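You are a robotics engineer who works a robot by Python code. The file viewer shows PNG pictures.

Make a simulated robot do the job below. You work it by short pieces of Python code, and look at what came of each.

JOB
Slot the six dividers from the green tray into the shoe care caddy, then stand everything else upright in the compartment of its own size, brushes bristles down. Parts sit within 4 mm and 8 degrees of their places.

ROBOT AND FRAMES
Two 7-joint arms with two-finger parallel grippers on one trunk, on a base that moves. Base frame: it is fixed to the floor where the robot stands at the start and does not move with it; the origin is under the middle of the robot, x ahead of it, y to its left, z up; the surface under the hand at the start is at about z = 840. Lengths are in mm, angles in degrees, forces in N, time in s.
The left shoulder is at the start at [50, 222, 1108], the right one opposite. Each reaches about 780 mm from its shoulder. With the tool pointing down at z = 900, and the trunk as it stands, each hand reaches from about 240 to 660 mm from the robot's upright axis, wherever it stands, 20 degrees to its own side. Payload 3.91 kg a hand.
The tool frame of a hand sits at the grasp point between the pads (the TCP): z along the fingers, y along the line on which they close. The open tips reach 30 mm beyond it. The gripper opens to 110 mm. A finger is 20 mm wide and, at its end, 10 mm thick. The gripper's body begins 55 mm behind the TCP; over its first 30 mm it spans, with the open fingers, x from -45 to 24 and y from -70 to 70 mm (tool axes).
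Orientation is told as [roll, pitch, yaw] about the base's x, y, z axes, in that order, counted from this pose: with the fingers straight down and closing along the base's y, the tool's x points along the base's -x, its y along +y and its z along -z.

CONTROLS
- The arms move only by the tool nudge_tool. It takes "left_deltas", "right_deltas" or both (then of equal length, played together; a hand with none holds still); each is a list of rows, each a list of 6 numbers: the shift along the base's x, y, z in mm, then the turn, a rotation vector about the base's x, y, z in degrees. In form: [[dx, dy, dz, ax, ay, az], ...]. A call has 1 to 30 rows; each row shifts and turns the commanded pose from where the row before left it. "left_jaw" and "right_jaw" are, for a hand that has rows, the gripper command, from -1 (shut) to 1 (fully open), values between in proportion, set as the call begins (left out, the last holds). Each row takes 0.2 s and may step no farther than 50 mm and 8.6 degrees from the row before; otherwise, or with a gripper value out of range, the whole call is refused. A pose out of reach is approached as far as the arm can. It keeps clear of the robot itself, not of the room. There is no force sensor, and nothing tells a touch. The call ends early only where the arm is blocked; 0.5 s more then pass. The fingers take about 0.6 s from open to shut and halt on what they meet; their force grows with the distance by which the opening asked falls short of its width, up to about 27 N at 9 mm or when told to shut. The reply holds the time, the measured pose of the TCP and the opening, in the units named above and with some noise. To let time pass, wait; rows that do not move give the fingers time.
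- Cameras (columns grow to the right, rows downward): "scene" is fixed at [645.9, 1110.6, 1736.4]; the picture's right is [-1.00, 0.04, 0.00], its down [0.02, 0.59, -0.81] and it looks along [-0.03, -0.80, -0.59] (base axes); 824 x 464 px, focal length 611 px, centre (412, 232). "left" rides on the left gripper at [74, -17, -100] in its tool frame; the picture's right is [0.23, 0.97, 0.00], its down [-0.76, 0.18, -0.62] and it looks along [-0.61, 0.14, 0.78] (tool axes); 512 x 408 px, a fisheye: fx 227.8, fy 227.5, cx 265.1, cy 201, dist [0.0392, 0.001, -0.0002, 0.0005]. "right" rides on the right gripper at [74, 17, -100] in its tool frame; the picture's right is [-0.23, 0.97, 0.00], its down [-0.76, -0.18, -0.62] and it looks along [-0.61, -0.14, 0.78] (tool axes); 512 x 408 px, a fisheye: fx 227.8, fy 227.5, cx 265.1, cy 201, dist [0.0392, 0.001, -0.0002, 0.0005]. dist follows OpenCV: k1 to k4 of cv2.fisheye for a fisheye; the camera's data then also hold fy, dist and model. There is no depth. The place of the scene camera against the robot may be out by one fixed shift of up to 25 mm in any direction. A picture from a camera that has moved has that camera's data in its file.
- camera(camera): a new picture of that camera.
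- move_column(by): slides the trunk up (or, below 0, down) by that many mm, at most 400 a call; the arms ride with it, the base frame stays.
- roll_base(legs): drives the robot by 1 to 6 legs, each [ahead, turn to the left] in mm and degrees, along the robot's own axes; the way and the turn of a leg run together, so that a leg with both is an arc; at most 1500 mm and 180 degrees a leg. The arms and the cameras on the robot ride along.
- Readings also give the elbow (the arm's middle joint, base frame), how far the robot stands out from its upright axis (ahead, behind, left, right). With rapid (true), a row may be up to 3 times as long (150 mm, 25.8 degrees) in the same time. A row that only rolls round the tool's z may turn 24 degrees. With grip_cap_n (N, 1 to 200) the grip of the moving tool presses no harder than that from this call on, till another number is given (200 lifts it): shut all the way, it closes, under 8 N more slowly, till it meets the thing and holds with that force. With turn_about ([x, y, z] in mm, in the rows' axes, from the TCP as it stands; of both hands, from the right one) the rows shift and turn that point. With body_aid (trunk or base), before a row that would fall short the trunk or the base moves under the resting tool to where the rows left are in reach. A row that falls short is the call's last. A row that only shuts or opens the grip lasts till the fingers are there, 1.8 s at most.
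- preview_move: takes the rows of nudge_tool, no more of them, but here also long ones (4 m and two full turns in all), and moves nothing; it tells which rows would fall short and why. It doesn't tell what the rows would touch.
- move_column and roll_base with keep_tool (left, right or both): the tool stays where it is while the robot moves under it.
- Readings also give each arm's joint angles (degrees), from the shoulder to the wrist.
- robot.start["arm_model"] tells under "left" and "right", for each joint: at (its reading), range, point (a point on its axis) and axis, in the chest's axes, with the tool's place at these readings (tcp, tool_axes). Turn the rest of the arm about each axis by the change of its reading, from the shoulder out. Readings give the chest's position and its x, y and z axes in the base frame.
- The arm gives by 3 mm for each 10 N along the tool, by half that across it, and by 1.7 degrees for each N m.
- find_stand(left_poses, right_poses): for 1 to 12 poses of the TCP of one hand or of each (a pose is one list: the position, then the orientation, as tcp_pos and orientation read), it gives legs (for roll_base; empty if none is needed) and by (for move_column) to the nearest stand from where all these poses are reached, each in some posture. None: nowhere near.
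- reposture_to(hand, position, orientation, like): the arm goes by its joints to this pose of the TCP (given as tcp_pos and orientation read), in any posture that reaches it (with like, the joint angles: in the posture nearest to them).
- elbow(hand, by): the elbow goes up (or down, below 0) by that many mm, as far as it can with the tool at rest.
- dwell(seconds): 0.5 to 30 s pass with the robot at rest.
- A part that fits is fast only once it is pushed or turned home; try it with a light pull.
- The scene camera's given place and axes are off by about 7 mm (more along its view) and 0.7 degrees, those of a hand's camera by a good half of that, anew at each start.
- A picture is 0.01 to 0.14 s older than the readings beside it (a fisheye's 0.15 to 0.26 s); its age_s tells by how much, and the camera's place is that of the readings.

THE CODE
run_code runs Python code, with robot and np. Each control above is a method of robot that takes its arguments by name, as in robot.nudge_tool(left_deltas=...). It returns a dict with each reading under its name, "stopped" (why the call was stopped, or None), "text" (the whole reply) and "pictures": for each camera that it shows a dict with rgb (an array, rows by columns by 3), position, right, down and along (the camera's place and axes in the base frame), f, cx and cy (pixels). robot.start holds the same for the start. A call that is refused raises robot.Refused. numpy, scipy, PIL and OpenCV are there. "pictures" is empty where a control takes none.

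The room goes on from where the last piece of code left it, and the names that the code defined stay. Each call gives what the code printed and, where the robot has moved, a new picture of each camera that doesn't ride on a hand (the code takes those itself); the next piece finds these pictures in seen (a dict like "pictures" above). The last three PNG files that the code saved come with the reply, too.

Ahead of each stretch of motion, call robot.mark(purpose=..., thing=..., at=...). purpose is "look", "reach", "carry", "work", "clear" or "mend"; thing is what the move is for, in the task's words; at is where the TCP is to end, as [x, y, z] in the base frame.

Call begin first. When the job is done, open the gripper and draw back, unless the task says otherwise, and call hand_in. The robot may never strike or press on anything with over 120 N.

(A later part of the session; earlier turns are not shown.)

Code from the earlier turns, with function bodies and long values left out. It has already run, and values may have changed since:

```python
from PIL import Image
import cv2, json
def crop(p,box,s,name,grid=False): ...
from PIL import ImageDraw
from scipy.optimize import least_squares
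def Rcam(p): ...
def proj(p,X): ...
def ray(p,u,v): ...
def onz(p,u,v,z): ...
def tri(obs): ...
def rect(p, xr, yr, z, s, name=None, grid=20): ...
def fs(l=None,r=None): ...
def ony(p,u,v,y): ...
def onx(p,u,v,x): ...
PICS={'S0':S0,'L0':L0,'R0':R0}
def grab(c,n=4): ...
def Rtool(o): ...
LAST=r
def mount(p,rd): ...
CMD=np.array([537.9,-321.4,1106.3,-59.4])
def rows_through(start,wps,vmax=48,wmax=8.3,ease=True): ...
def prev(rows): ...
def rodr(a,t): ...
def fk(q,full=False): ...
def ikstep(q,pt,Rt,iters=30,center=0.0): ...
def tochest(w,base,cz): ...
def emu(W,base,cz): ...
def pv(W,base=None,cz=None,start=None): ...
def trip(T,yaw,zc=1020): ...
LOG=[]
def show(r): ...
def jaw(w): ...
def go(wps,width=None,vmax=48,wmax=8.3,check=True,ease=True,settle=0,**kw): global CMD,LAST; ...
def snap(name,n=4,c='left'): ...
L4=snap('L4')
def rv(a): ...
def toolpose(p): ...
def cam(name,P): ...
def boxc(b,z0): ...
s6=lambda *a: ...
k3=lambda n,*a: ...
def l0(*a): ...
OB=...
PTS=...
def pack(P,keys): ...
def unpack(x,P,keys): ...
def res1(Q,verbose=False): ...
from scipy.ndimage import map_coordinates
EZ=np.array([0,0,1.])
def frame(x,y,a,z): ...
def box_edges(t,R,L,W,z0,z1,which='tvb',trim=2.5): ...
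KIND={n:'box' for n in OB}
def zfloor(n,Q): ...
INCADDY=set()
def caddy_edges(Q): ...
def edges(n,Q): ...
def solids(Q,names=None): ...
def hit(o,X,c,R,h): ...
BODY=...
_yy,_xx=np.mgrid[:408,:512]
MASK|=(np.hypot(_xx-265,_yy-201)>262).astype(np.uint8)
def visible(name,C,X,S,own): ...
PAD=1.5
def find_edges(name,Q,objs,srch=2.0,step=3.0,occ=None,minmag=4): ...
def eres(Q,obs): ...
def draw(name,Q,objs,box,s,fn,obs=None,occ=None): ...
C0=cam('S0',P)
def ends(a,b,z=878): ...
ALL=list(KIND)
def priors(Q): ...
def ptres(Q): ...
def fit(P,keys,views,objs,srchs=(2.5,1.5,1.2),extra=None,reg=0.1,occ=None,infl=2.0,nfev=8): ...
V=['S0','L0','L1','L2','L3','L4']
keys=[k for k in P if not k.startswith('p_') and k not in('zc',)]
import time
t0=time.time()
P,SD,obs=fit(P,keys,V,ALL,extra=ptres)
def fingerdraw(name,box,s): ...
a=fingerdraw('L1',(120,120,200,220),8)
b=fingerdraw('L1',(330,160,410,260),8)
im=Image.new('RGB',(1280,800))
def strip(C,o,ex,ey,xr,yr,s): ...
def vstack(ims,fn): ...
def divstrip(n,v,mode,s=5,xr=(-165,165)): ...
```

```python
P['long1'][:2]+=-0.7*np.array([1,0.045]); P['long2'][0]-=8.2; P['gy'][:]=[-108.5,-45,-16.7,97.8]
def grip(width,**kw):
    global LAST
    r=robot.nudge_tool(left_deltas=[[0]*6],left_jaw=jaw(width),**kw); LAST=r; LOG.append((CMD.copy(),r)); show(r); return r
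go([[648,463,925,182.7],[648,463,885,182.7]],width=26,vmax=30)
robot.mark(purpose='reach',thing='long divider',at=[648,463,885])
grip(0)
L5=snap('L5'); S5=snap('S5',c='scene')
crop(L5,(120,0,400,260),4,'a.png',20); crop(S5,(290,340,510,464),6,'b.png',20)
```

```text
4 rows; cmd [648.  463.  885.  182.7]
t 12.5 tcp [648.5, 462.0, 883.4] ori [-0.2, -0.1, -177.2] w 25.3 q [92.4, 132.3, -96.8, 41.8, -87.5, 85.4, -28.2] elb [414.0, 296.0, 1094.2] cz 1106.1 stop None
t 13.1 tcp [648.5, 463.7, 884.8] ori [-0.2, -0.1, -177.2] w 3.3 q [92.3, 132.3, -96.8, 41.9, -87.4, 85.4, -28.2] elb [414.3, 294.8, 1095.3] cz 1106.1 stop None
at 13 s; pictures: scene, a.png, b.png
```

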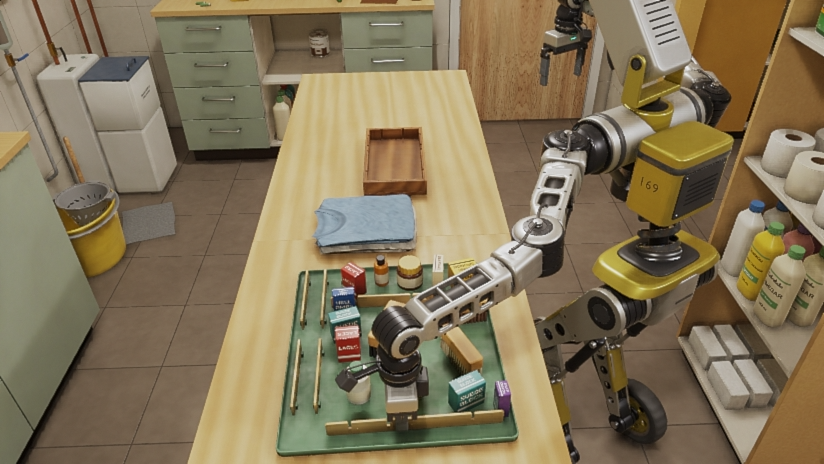

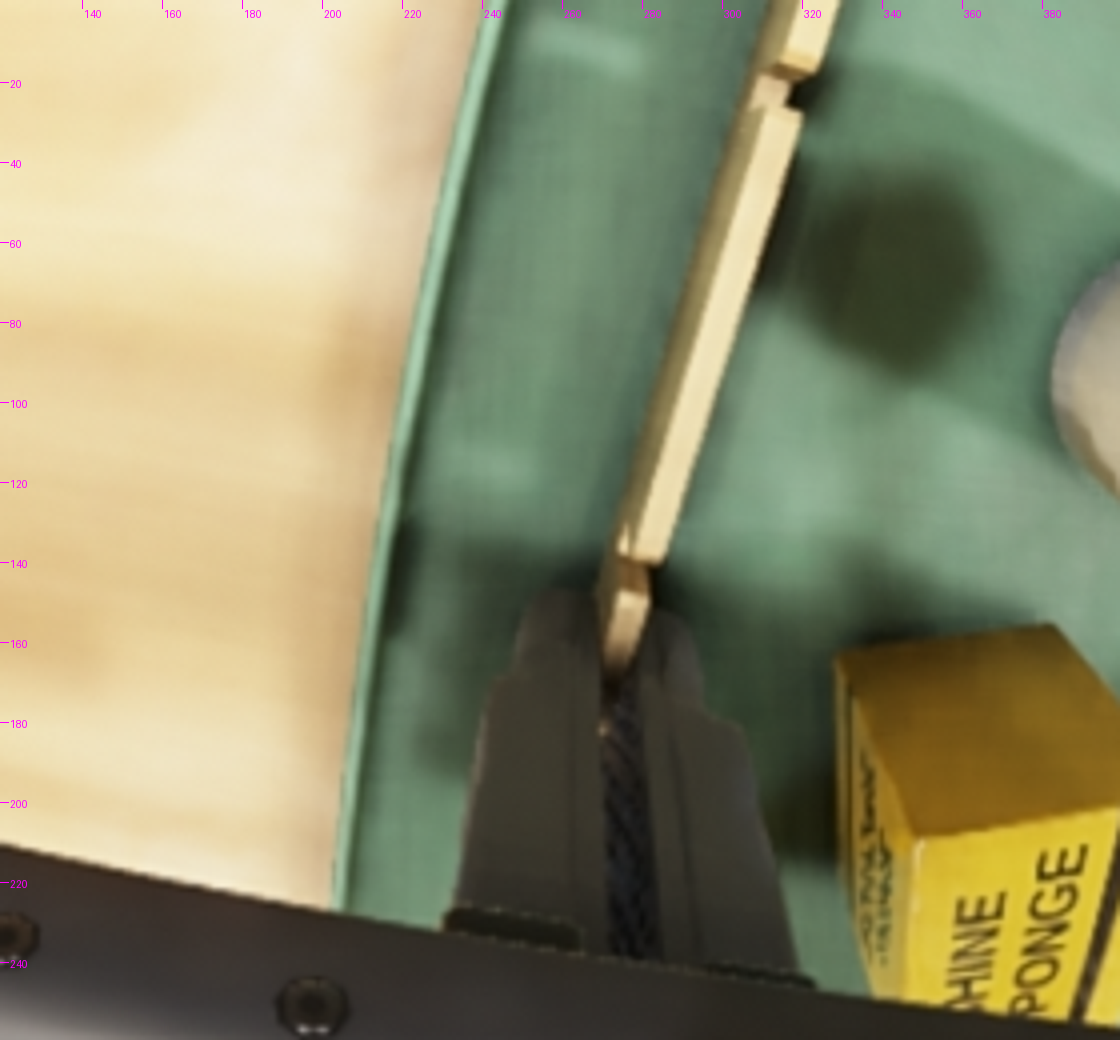

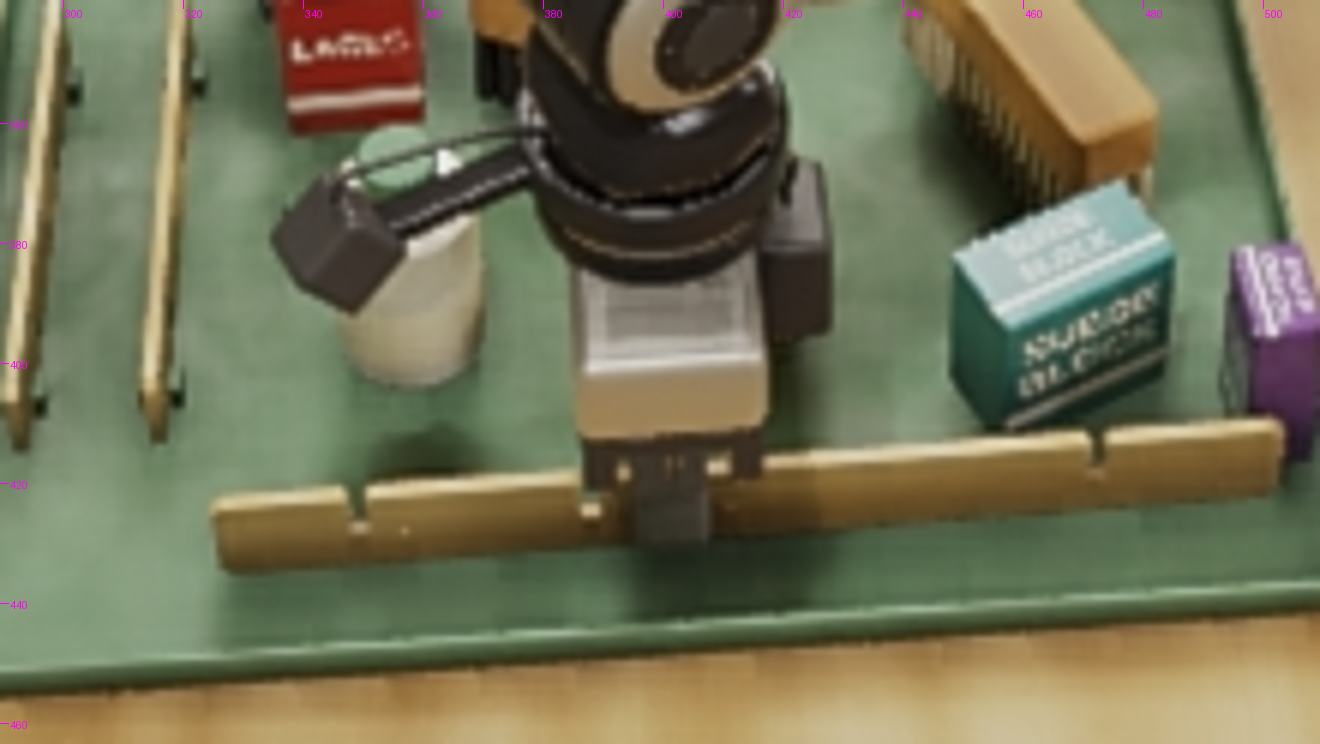

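```python
P['v_L5']=np.zeros(6)
def heldstrip(v,tv,mode,s=5,xr=(-190,190),zt=12,th=2.3):
    t,Rt=cam(tv,P)['tool']; C=cam(v,P)
    if mode=='top': return strip(C,t+Rt[:,2]*zt,Rt[:,0],-Rt[:,1],xr,(-12,12),s)
    sg=np.sign((C['position']-t)@Rt[:,1]); return strip(C,t+Rt[:,1]*sg*th,Rt[:,0],-Rt[:,2],xr,(-50,0),s)
vstack([heldstrip('S5','L5','side',4.2),heldstrip('L5','L5','top',12,(-10,110)),heldstrip('L5','L5','side',12,(-10,110))],'a.png')
draw('S5',P,['purple','suede2','long1'],(420,360,530,450),10,'b.png');
```

```text
at 13 s; pictures: a.png, b.png
```

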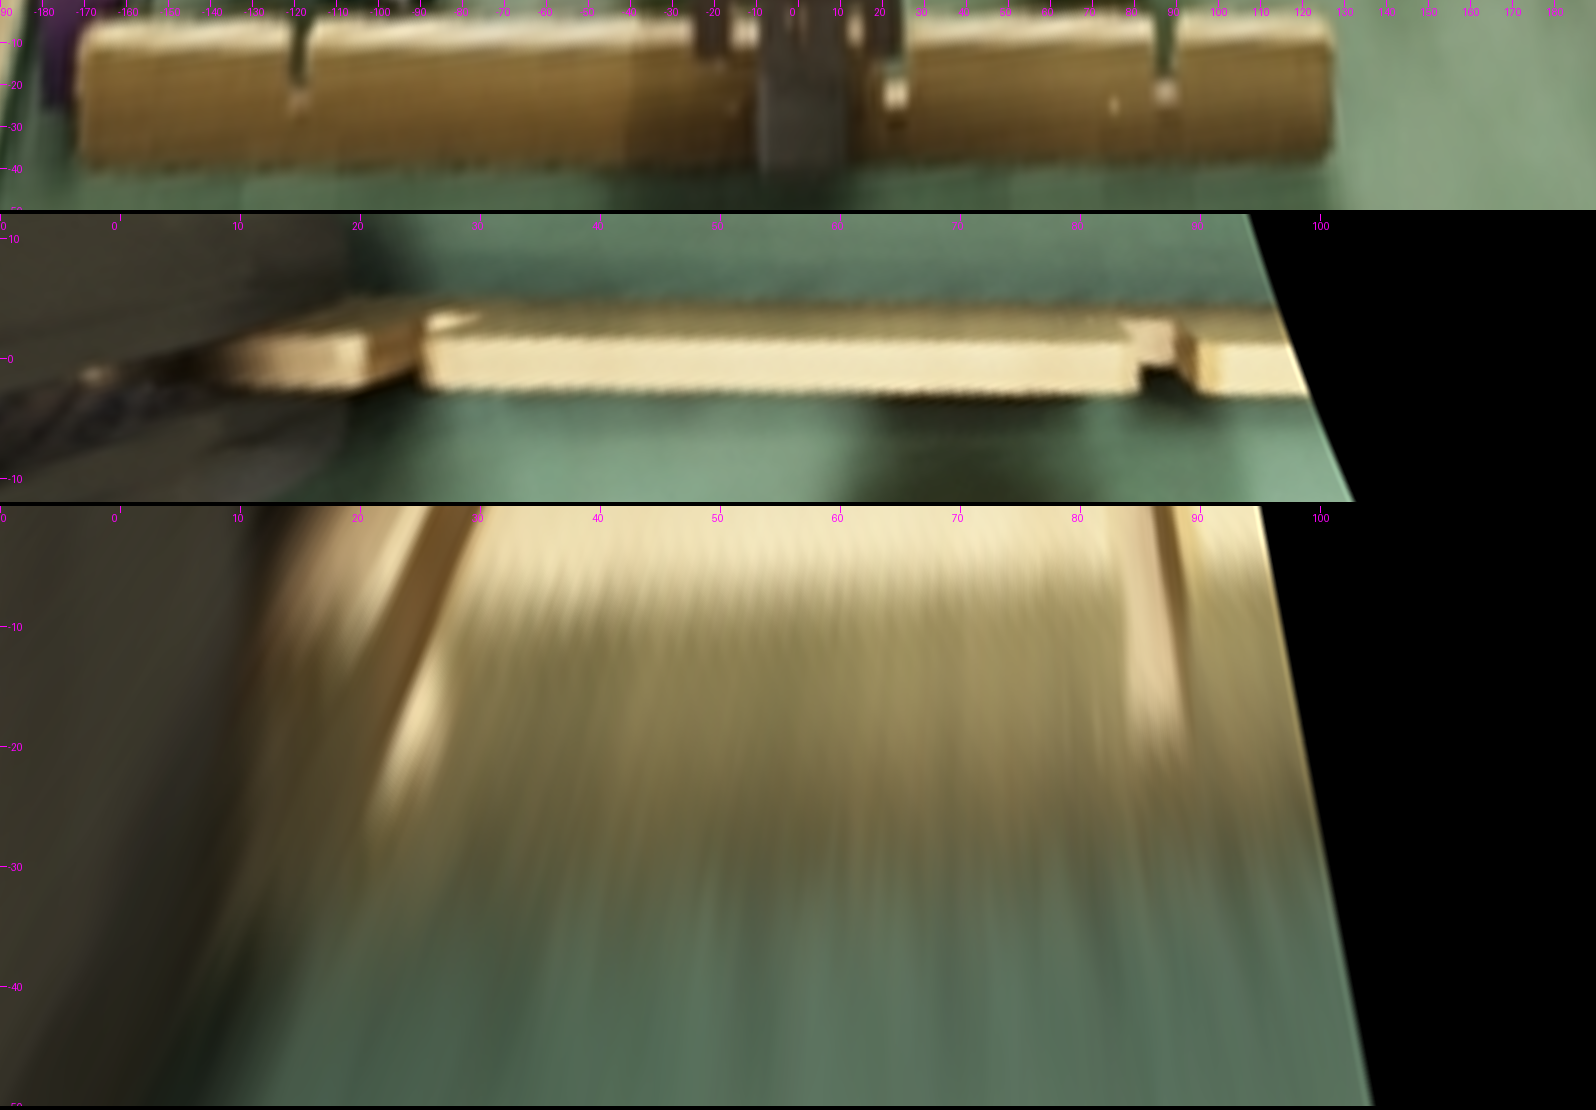

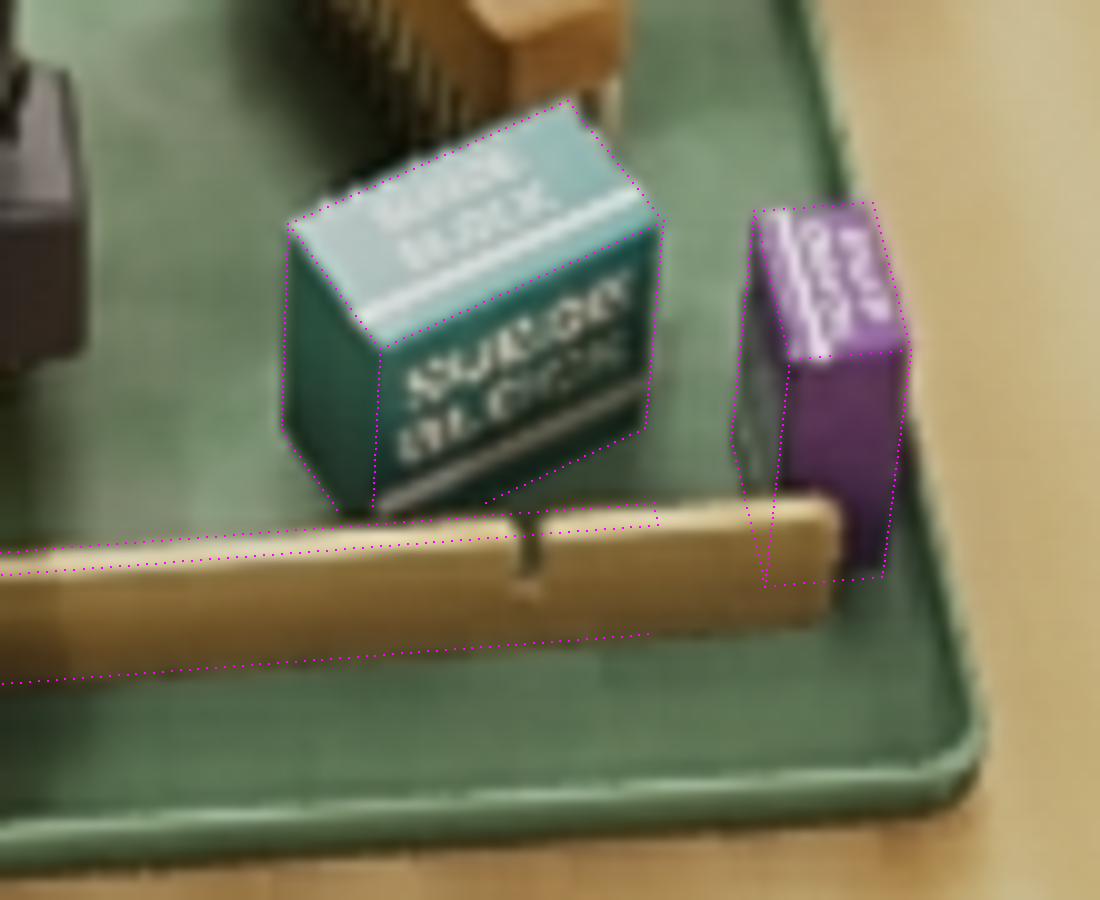

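```python
robot.mark(purpose='carry',thing='long divider',at=[625,-441,892])
go([[648,463.5,950,182.7],[655,448,1000,181]],vmax=35,settle=1)
L6=snap('L6'); S6=snap('S6',c='scene'); P['v_L6']=np.zeros(6)
vstack([heldstrip('S6','L6','side',4.2),heldstrip('L6','L6','top',12,(-10,110)),heldstrip('L5','L5','top',12,(-10,110))],'a.png')
crop(L6,(0,0,512,300),3,'b.png',20)
```

```text
6 rows; cmd [ 655.  448. 1000.  181.]
t 14.5 tcp [655.5, 447.6, 1000.7] ori [-0.3, 0.2, -179.1] w 3.3 q [76.8, 132.8, -79.6, 43.8, -84.4, 96.7, -27.5] elb [414.6, 293.2, 1153.2] cz 1109.4 stop None
at 15 s; pictures: scene, a.png, b.png
```

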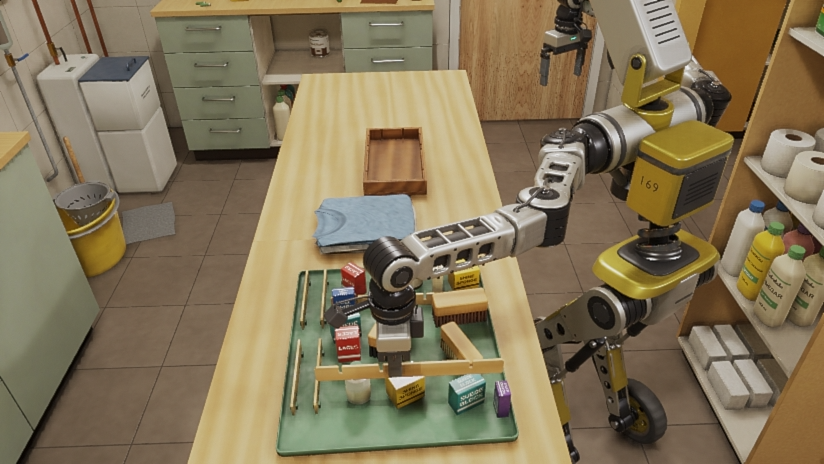

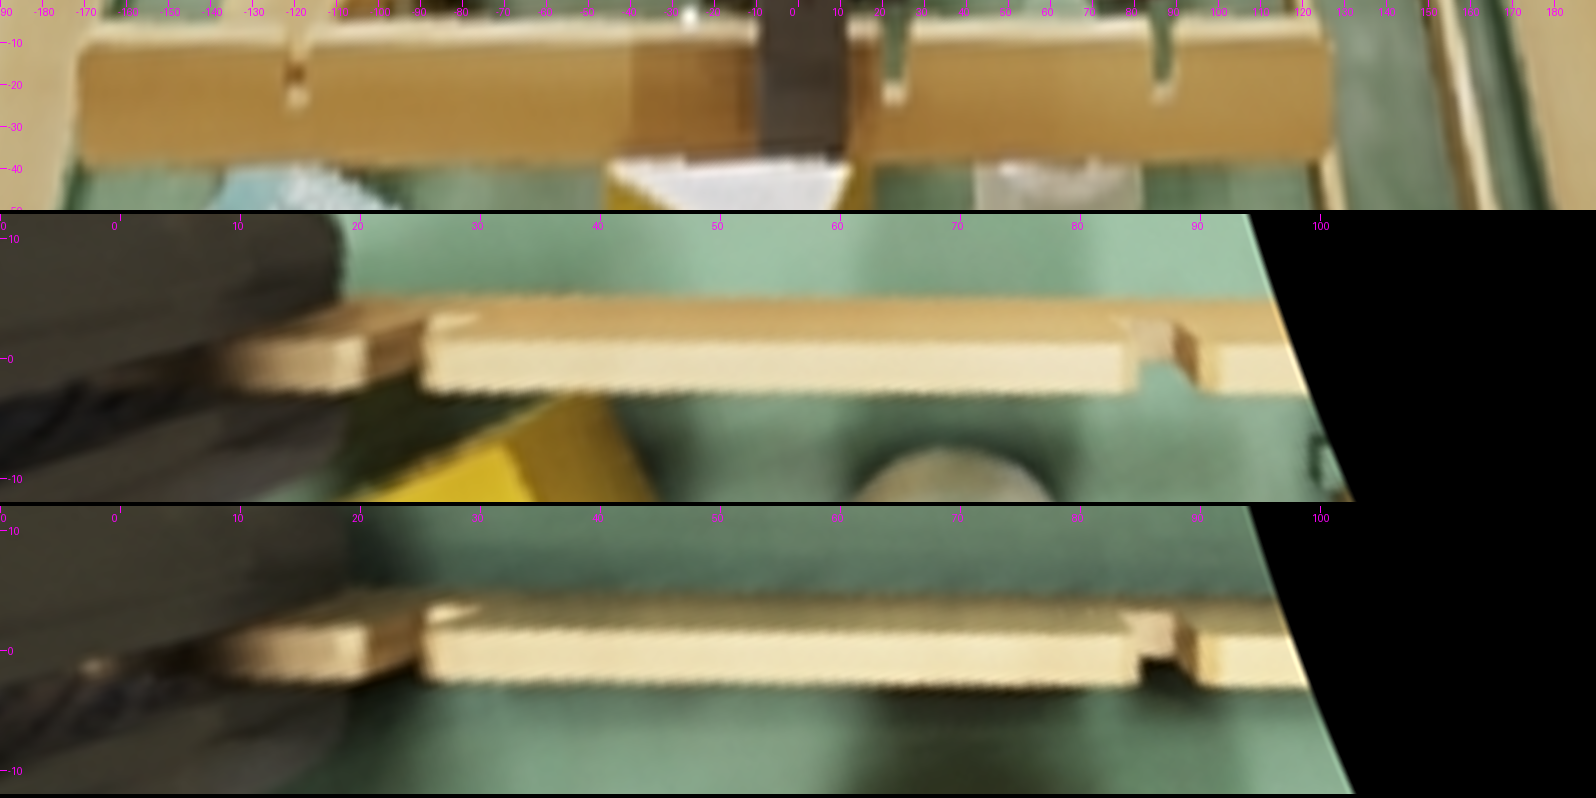

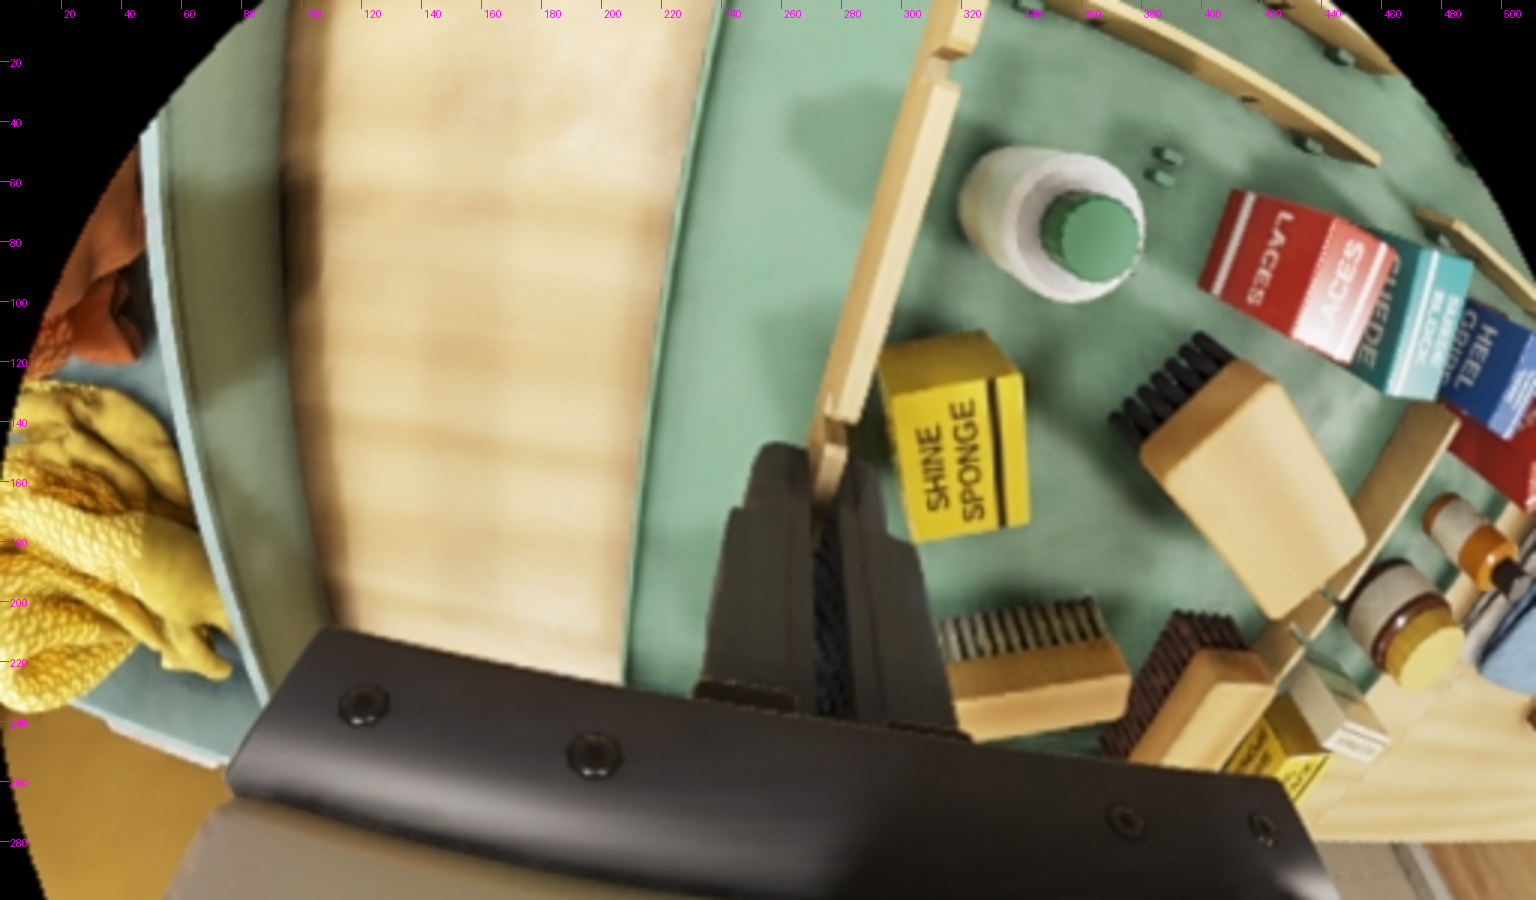

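```python
go([[720,250,1005,172],[735,0,1005,160],[705,-230,1005,148],[655,-390,1000,135]],settle=2)
L7=snap('L7'); P['v_L7']=np.zeros(6)
go([[626.5,-441,945,90]],settle=2)
L8=snap('L8'); S8=snap('S8',c='scene',n=6); P['v_L8']=np.zeros(6)
draw('L7',P,['caddy'],(100,0,512,260),3.5,'a.png'); draw('L8',P,['caddy'],(100,0,512,260),3.5,'b.png'); draw('S8',P,['caddy'],(345,85,445,205),9,'c.png');
```

```text
21 rows; cmd [ 655. -390. 1000.  135.]
t 18.8 tcp [656.1, -391.9, 999.2] ori [0.2, 0.0, 135.1] w 3.3 q [90.5, 33.8, -70.7, 51.0, -102.2, 105.3, 30.3] elb [567.1, -128.4, 1114.7] cz 1109.3 stop None
9 rows; cmd [ 626.5 -441.   945.    90. ]
t 20.7 tcp [628.2, -440.8, 944.9] ori [-0.1, -0.3, 89.8] w 3.3 q [87.5, 23.8, -74.6, 40.9, -102.6, 97.7, -14.6] elb [534.2, -170.2, 1098.9] cz 1109.3 stop None
at 21 s; pictures: scene, a.png, b.png, c.png
```

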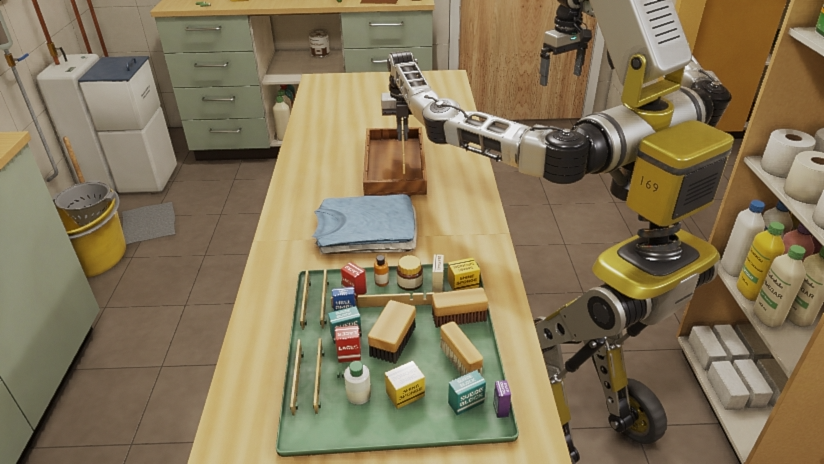

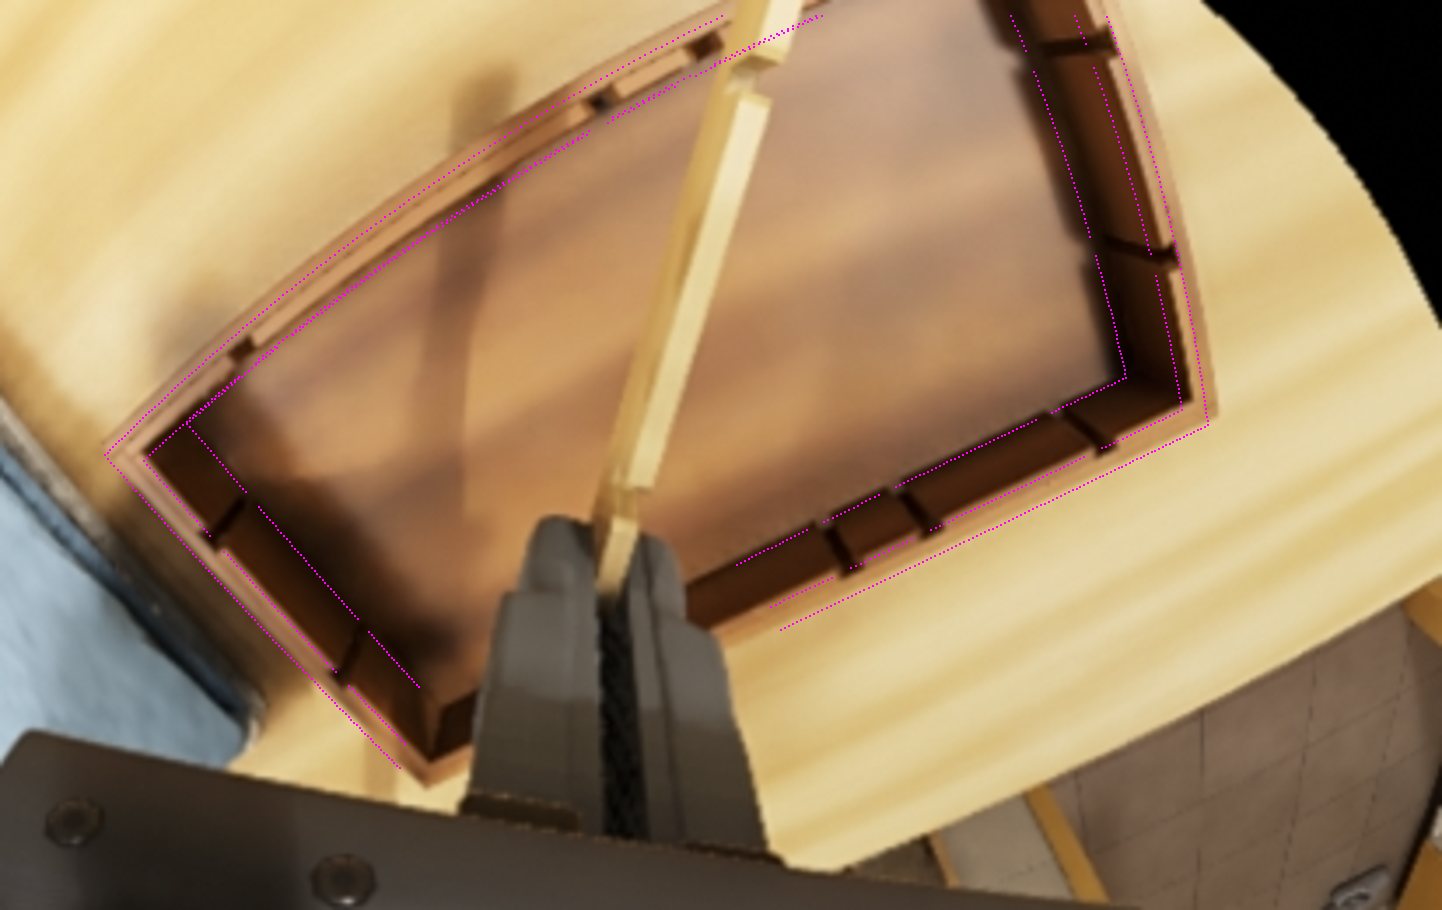

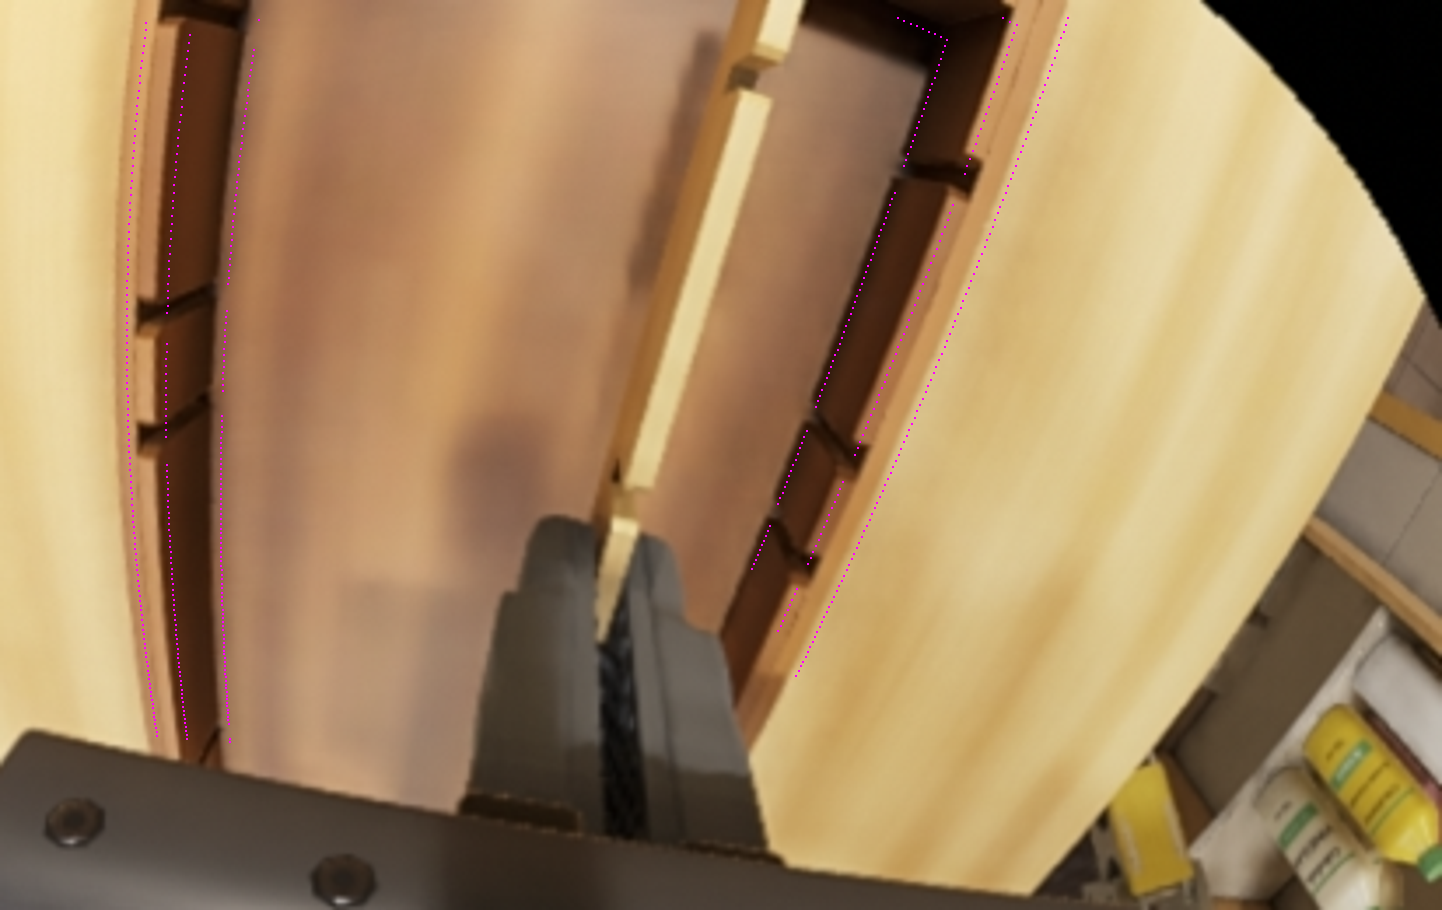

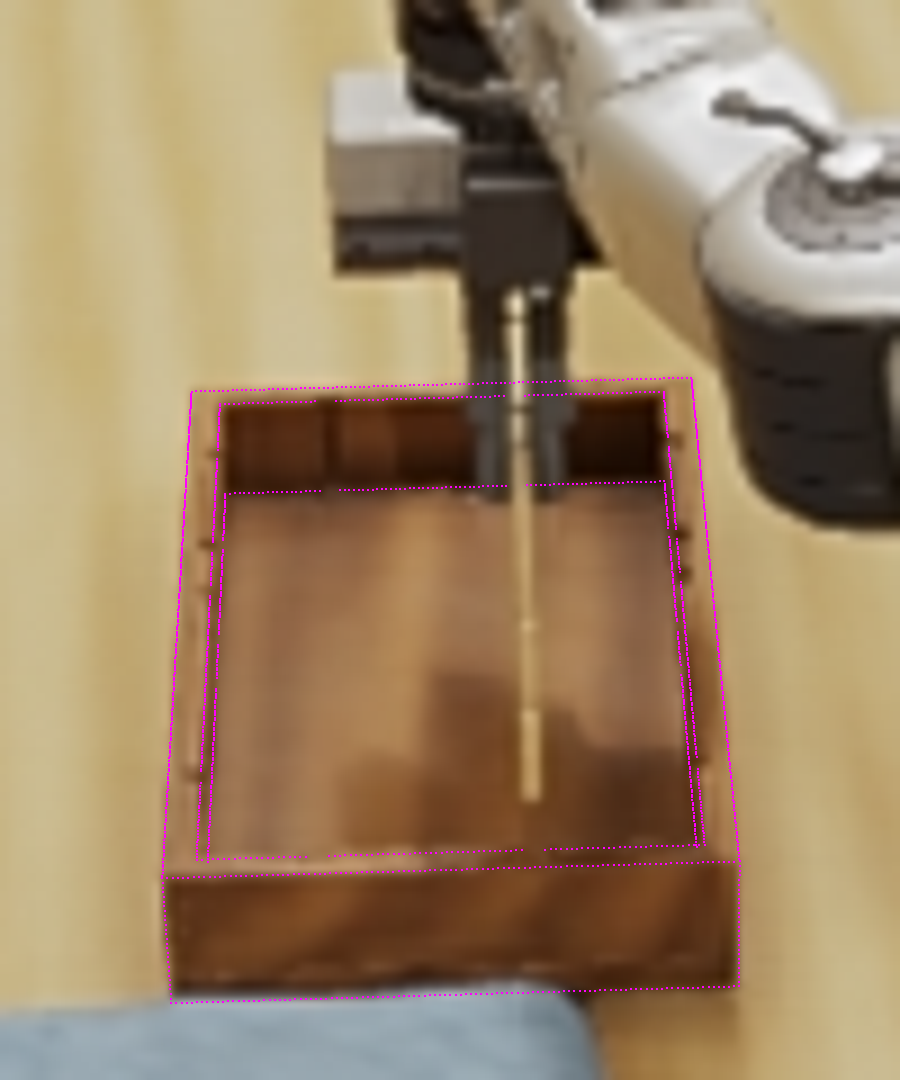

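```python
HL=[(np.array([-21.5,0,26.]),np.eye(3),np.array([149,2.5,15.5]))]
for k in ('L5','L6','L7','L8'): PICS[k]['held']=HL
def priors(Q):
    R=[Q['mount']/[2.5,2.5,2.5,.3,.3,.3],Q['scene']/[15,15,15,.5,.5,.5],(Q['ztab']-840.5)/1.0,(Q['z0']-843)/1.5]
    for k in Q:
        if k.startswith('v_'): R.append(Q[k]/np.array([.45,.45,.45,.04,.04,.04])/(3 if k=='v_L2' else 1))
    return np.concatenate(R)
P1=dict(P)
P,SD,obs=fit(P,['caddy'],['L7','L8'],['caddy'],srchs=(4,3,2))
print(P['caddy'])
V=['S0','L0','L1','L2','L3','L4','L7','L8']
keys=[k for k in P if not k.startswith('p_') and k not in('zc','gx','gy','gw','v_L5','v_L6')]
P,SD,obs=fit(P,keys,V,ALL,srchs=(2.5,1.5,1.2),extra=ptres)
for k in keys:
    if k not in OB: print(k,P[k],'+-',SD[k])
draw('L7',P,['caddy'],(100,0,512,260),3.5,'a.png'); draw('L8',P,['caddy'],(100,0,512,260),3.5,'b.png'); draw('L1',P,['caddy'],(175,70,385,250),6,'c.png');
```

```text
srch 4 n 710 med 0.13829365876063696
srch 3 n 691 med 0.10735698427837524
srch 2 n 690 med 0.11037073065873819
[ 652.12 -420.06   -0.24  169.58  307.37  885.8     9.99  851.92]
srch 2.5 n 4931 med 0.1493058338798266
srch 1.5 n 4890 med 0.1438622839246067
srch 1.2 n 4850 med 0.1398436432346927
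mount [-4.28 -2.1   1.88  0.07 -0.16 -0.34] +- [0.38 0.37 0.9  0.04 0.05 0.05]
scene [ -7.59 -12.5  -10.33   0.13  -0.83   0.38] +- [1.91 1.11 2.21 0.06 0.11 0.05]
z0 [842.98] +- [0.91]
v_L0 [-0.06 -0.27 -0.23 -0.01  0.01  0.01] +- [0.39 0.36 0.32 0.04 0.04 0.03]
v_L1 [ 0.29 -0.02  0.55  0.01 -0.03 -0.02] +- [0.4  0.39 0.39 0.04 0.04 0.04]
v_L2 [ 1.42  0.17 -1.59 -0.03  0.02 -0.01] +- [0.49 0.58 0.44 0.1  0.08 0.07]
v_L3 [-0.08 -0.27  0.01 -0.01  0.    0.02] +- [0.3  0.32 0.3  0.04 0.04 0.03]
v_L4 [ 0.12  0.42  0.06 -0.01 -0.01 -0.01] +- [0.35 0.36 0.32 0.04 0.04 0.03]
hb [31.4] +- [0.35]
th [4.49] +- [0.08]
dl [298.23  29.6 ] +- [10.   0.3]
ds [156.17  29.25] +- [10.    0.41]
ztab [840.85] +- [0.82]
caddy [ 651.59 -419.36   -0.11  169.07  307.24  884.02    9.94  850.27] +- [0.33 0.42 0.06 0.37 0.67 0.9  0.08 0.95]
jar [624.21  86.2   -0.    54.    54.    54.05] +- [ 0.49  0.57 10.   10.   10.    0.6 ]
orange [684.93  84.32  -0.    30.    30.    66.86] +- [ 0.47  0.57 10.   10.   10.    0.67]
green [723.72 388.97   0.    42.    42.    76.84] +- [ 0.46  0.52 10.   10.   10.    0.63]
long1 [656.19 462.87   2.7 ] +- [9.99 0.61 0.08]
long2 [638.28 158.56   0.66] +- [10.    0.33  0.07]
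s1 [844.08 151.04  91.92] +- [0.6  9.99 0.32]
s2 [804.42 150.66  91.93] +- [0.54 9.99 0.19]
s3 [837.63 355.49  91.73] +- [0.57 9.99 0.15]
s4 [798.07 352.17  91.76] +- [0.53 9.99 0.18]
v_L7 [-0.19  0.14  0.01  0.05 -0.01 -0.  ] +- [0.34 0.4  0.29 0.04 0.04 0.03]
v_L8 [-0.24  0.   -0.29 -0.    0.01  0.02] +- [0.31 0.45 0.28 0.04 0.04 0.04]
at 21 s; pictures: a.png, b.png, c.png
```

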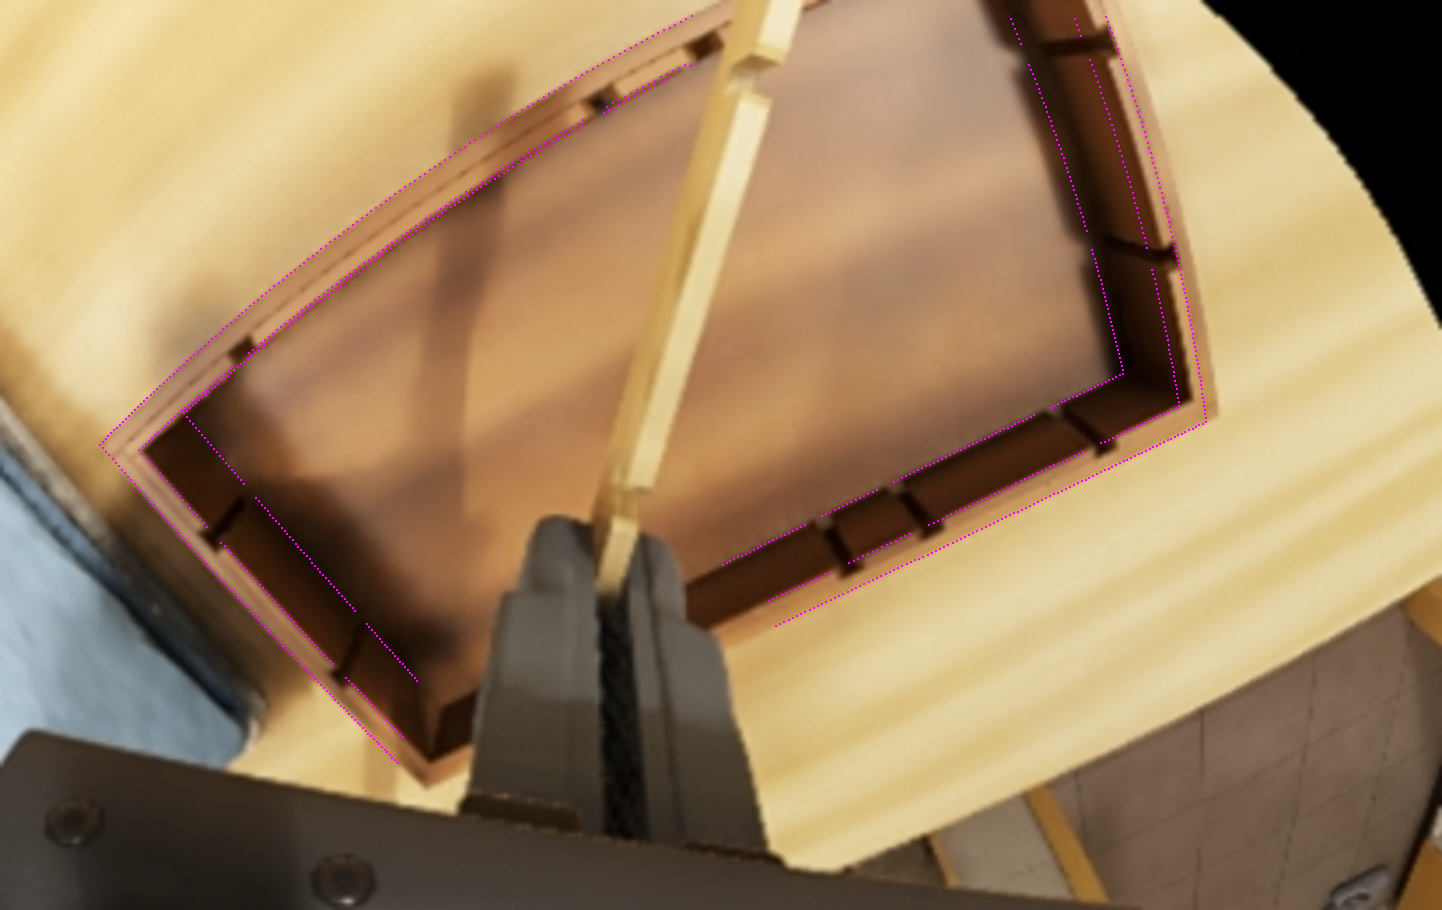

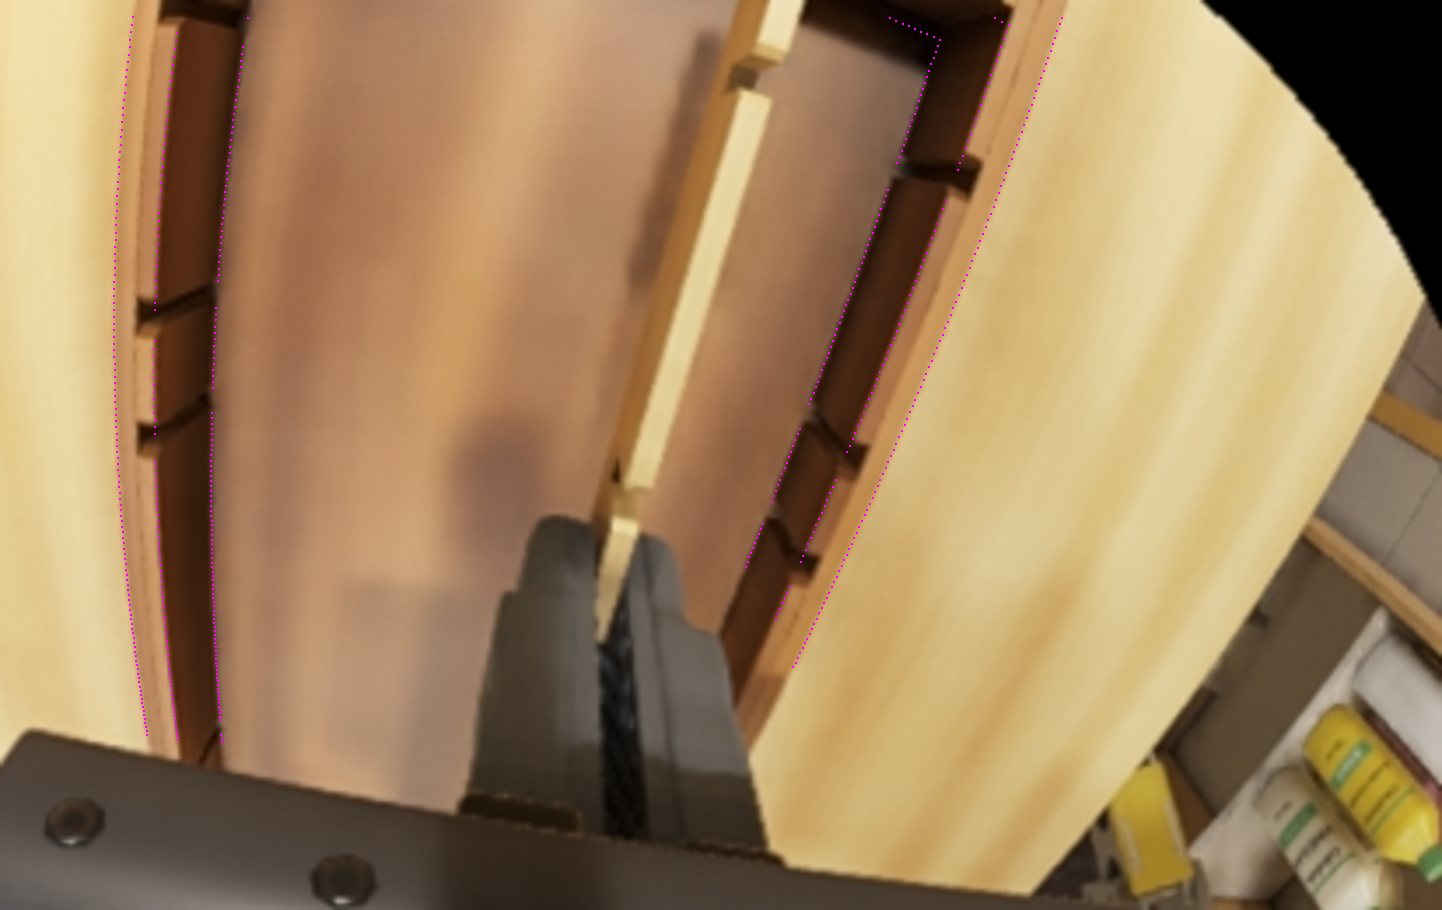

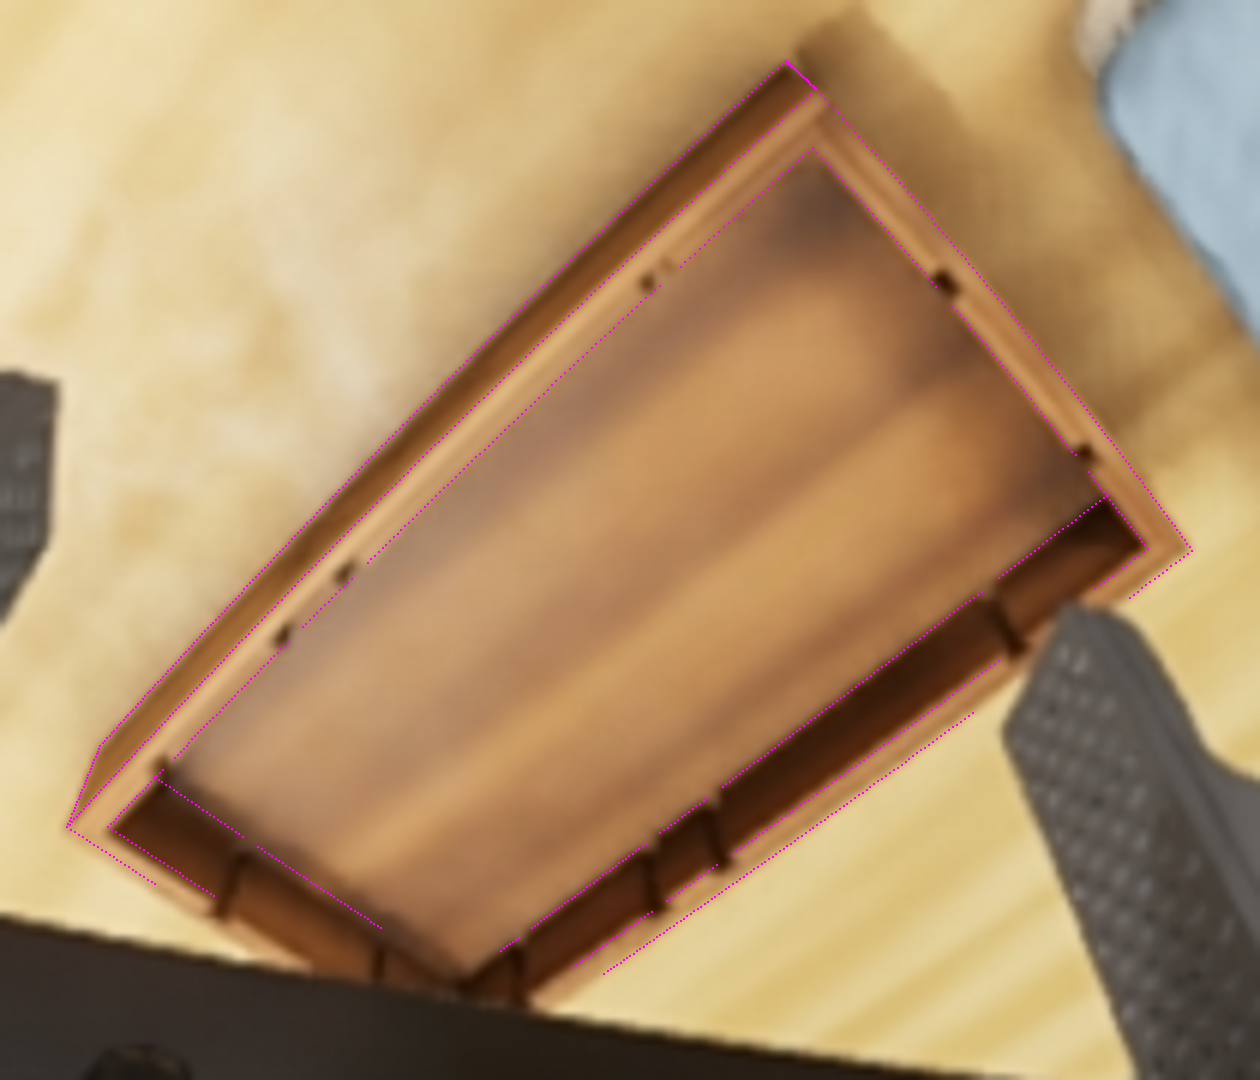

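```python
def caddy_edges(Q):
    x,y,a,W,L,zt,wall,zf=Q['caddy']; t,R=frame(x,y,a,0); gx=Q['gx']; gy=Q['gy']; gw=Q['gw'][0]; E=[]
    X=np.array([1,0,0.]);Y=np.array([0,1,0.]); wi,li=W/2-wall,L/2-wall
    xs=np.r_[-wi,np.ravel([[g-gw/2,g+gw/2] for g in gx]),wi].reshape(-1,2); ys=np.r_[-li,np.ravel([[g-gw/2,g+gw/2] for g in gy]),li].reshape(-1,2)
    for s in (1,-1):
        for a0,a1 in xs: E.append(([a0,s*li,zt],[a1,s*li,zt],-s*Y,EZ))
        for a0,a1 in ys:
            E.append(([s*wi,a0,zt],[s*wi,a1,zt],-s*X,EZ))
            if USEFLOOR: E.append(([s*wi,a0,zf],[s*wi,a1,zf],-s*X,-s*X))
    E=np.array(E,float)@R.T; E[:,:2]+=t
    return np.vstack([E,box_edges(t,R,W,L,Q['ztab'][0],zt,'tvb')])
USEFLOOR=True
P['caddy']=P['caddy']+[0,-2.2,0,0,4.4,0,0,0]
P,SD,obs=fit(P,['caddy'],['L7'],['caddy'],srchs=(1.5,1.2),reg=1); print(P['caddy'])
P,SD,obs=fit(P,keys,V,ALL,srchs=(2,1.5,1.2),extra=ptres)
for k in keys:
    if k not in OB: print(k,P[k],'+-',SD[k])
def cadview(v,z=None,s=5,xr=(-165,165),yr=(-92,92)):
    b=P['caddy']; t,R=frame(b[0],b[1],b[2],b[5] if z is None else z)
    return strip(cam(v,P),t,R[:,1],-R[:,0],xr,yr,s)
cadview('L7').save('a.png'); cadview('L1').save('b.png'); cadview('L8').save('c.png')
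```

```text
srch 1.5 n 366 med 0.08157142978753693
srch 1.2 n 364 med 0.07922070710861887
[ 651.68 -422.2    -0.04  169.14  312.41  884.38   10.04  850.94]
srch 2 n 4883 med 0.14158935447988122
srch 1.5 n 4858 med 0.13866227693917896
srch 1.2 n 4821 med 0.1346694586113902
mount [-4.24 -2.1   1.99  0.08 -0.19 -0.34] +- [0.38 0.37 0.9  0.04 0.05 0.05]
scene [ -7.52 -11.88 -11.45   0.07  -0.83   0.38] +- [1.9  1.14 2.26 0.07 0.11 0.05]
z0 [842.94] +- [0.91]
v_L0 [-0.14 -0.23 -0.22 -0.01  0.01  0.01] +- [0.39 0.36 0.32 0.04 0.04 0.03]
v_L1 [ 0.34 -0.1   0.75 -0.01 -0.02 -0.02] +- [0.4  0.39 0.39 0.04 0.04 0.04]
v_L2 [ 1.37  0.15 -1.61 -0.03  0.03 -0.01] +- [0.49 0.58 0.44 0.1  0.08 0.07]
v_L3 [-0.07 -0.35  0.01 -0.02  0.01  0.02] +- [0.3  0.32 0.3  0.04 0.04 0.03]
v_L4 [ 0.17  0.42  0.12 -0.02 -0.01 -0.01] +- [0.35 0.36 0.32 0.04 0.04 0.03]
hb [31.39] +- [0.35]
th [4.5] +- [0.08]
dl [298.2   29.58] +- [10.   0.3]
ds [156.14  29.25] +- [10.    0.41]
ztab [840.9] +- [0.82]
caddy [ 651.63 -421.97   -0.09  168.87  312.18  884.11    9.95  850.46] +- [0.33 0.4  0.06 0.37 0.65 0.9  0.08 0.95]
jar [624.22  86.19  -0.    54.    54.    54.04] +- [ 0.49  0.57 10.   10.   10.    0.6 ]
orange [684.94  84.32  -0.    30.    30.    66.85] +- [ 0.47  0.57 10.   10.   10.    0.67]
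green [723.73 388.98   0.    42.    42.    76.79] +- [ 0.46  0.52 10.   10.   10.    0.63]
long1 [656.18 462.89   2.7 ] +- [9.99 0.61 0.08]
long2 [638.12 158.56   0.66] +- [10.    0.33  0.07]
s1 [844.06 151.11  91.93] +- [0.6  9.99 0.32]
s2 [804.4  150.55  91.93] +- [0.54 9.99 0.19]
s3 [837.61 355.4   91.73] +- [0.57 9.99 0.15]
s4 [798.06 351.8   91.75] +- [0.53 9.99 0.18]
v_L7 [-0.23  0.25 -0.24  0.05 -0.01 -0.01] +- [0.34 0.4  0.28 0.04 0.04 0.03]
v_L8 [-0.21  0.   -0.32 -0.01  0.01  0.03] +- [0.31 0.45 0.28 0.04 0.04 0.04]
at 21 s; pictures: a.png, b.png, c.png
```

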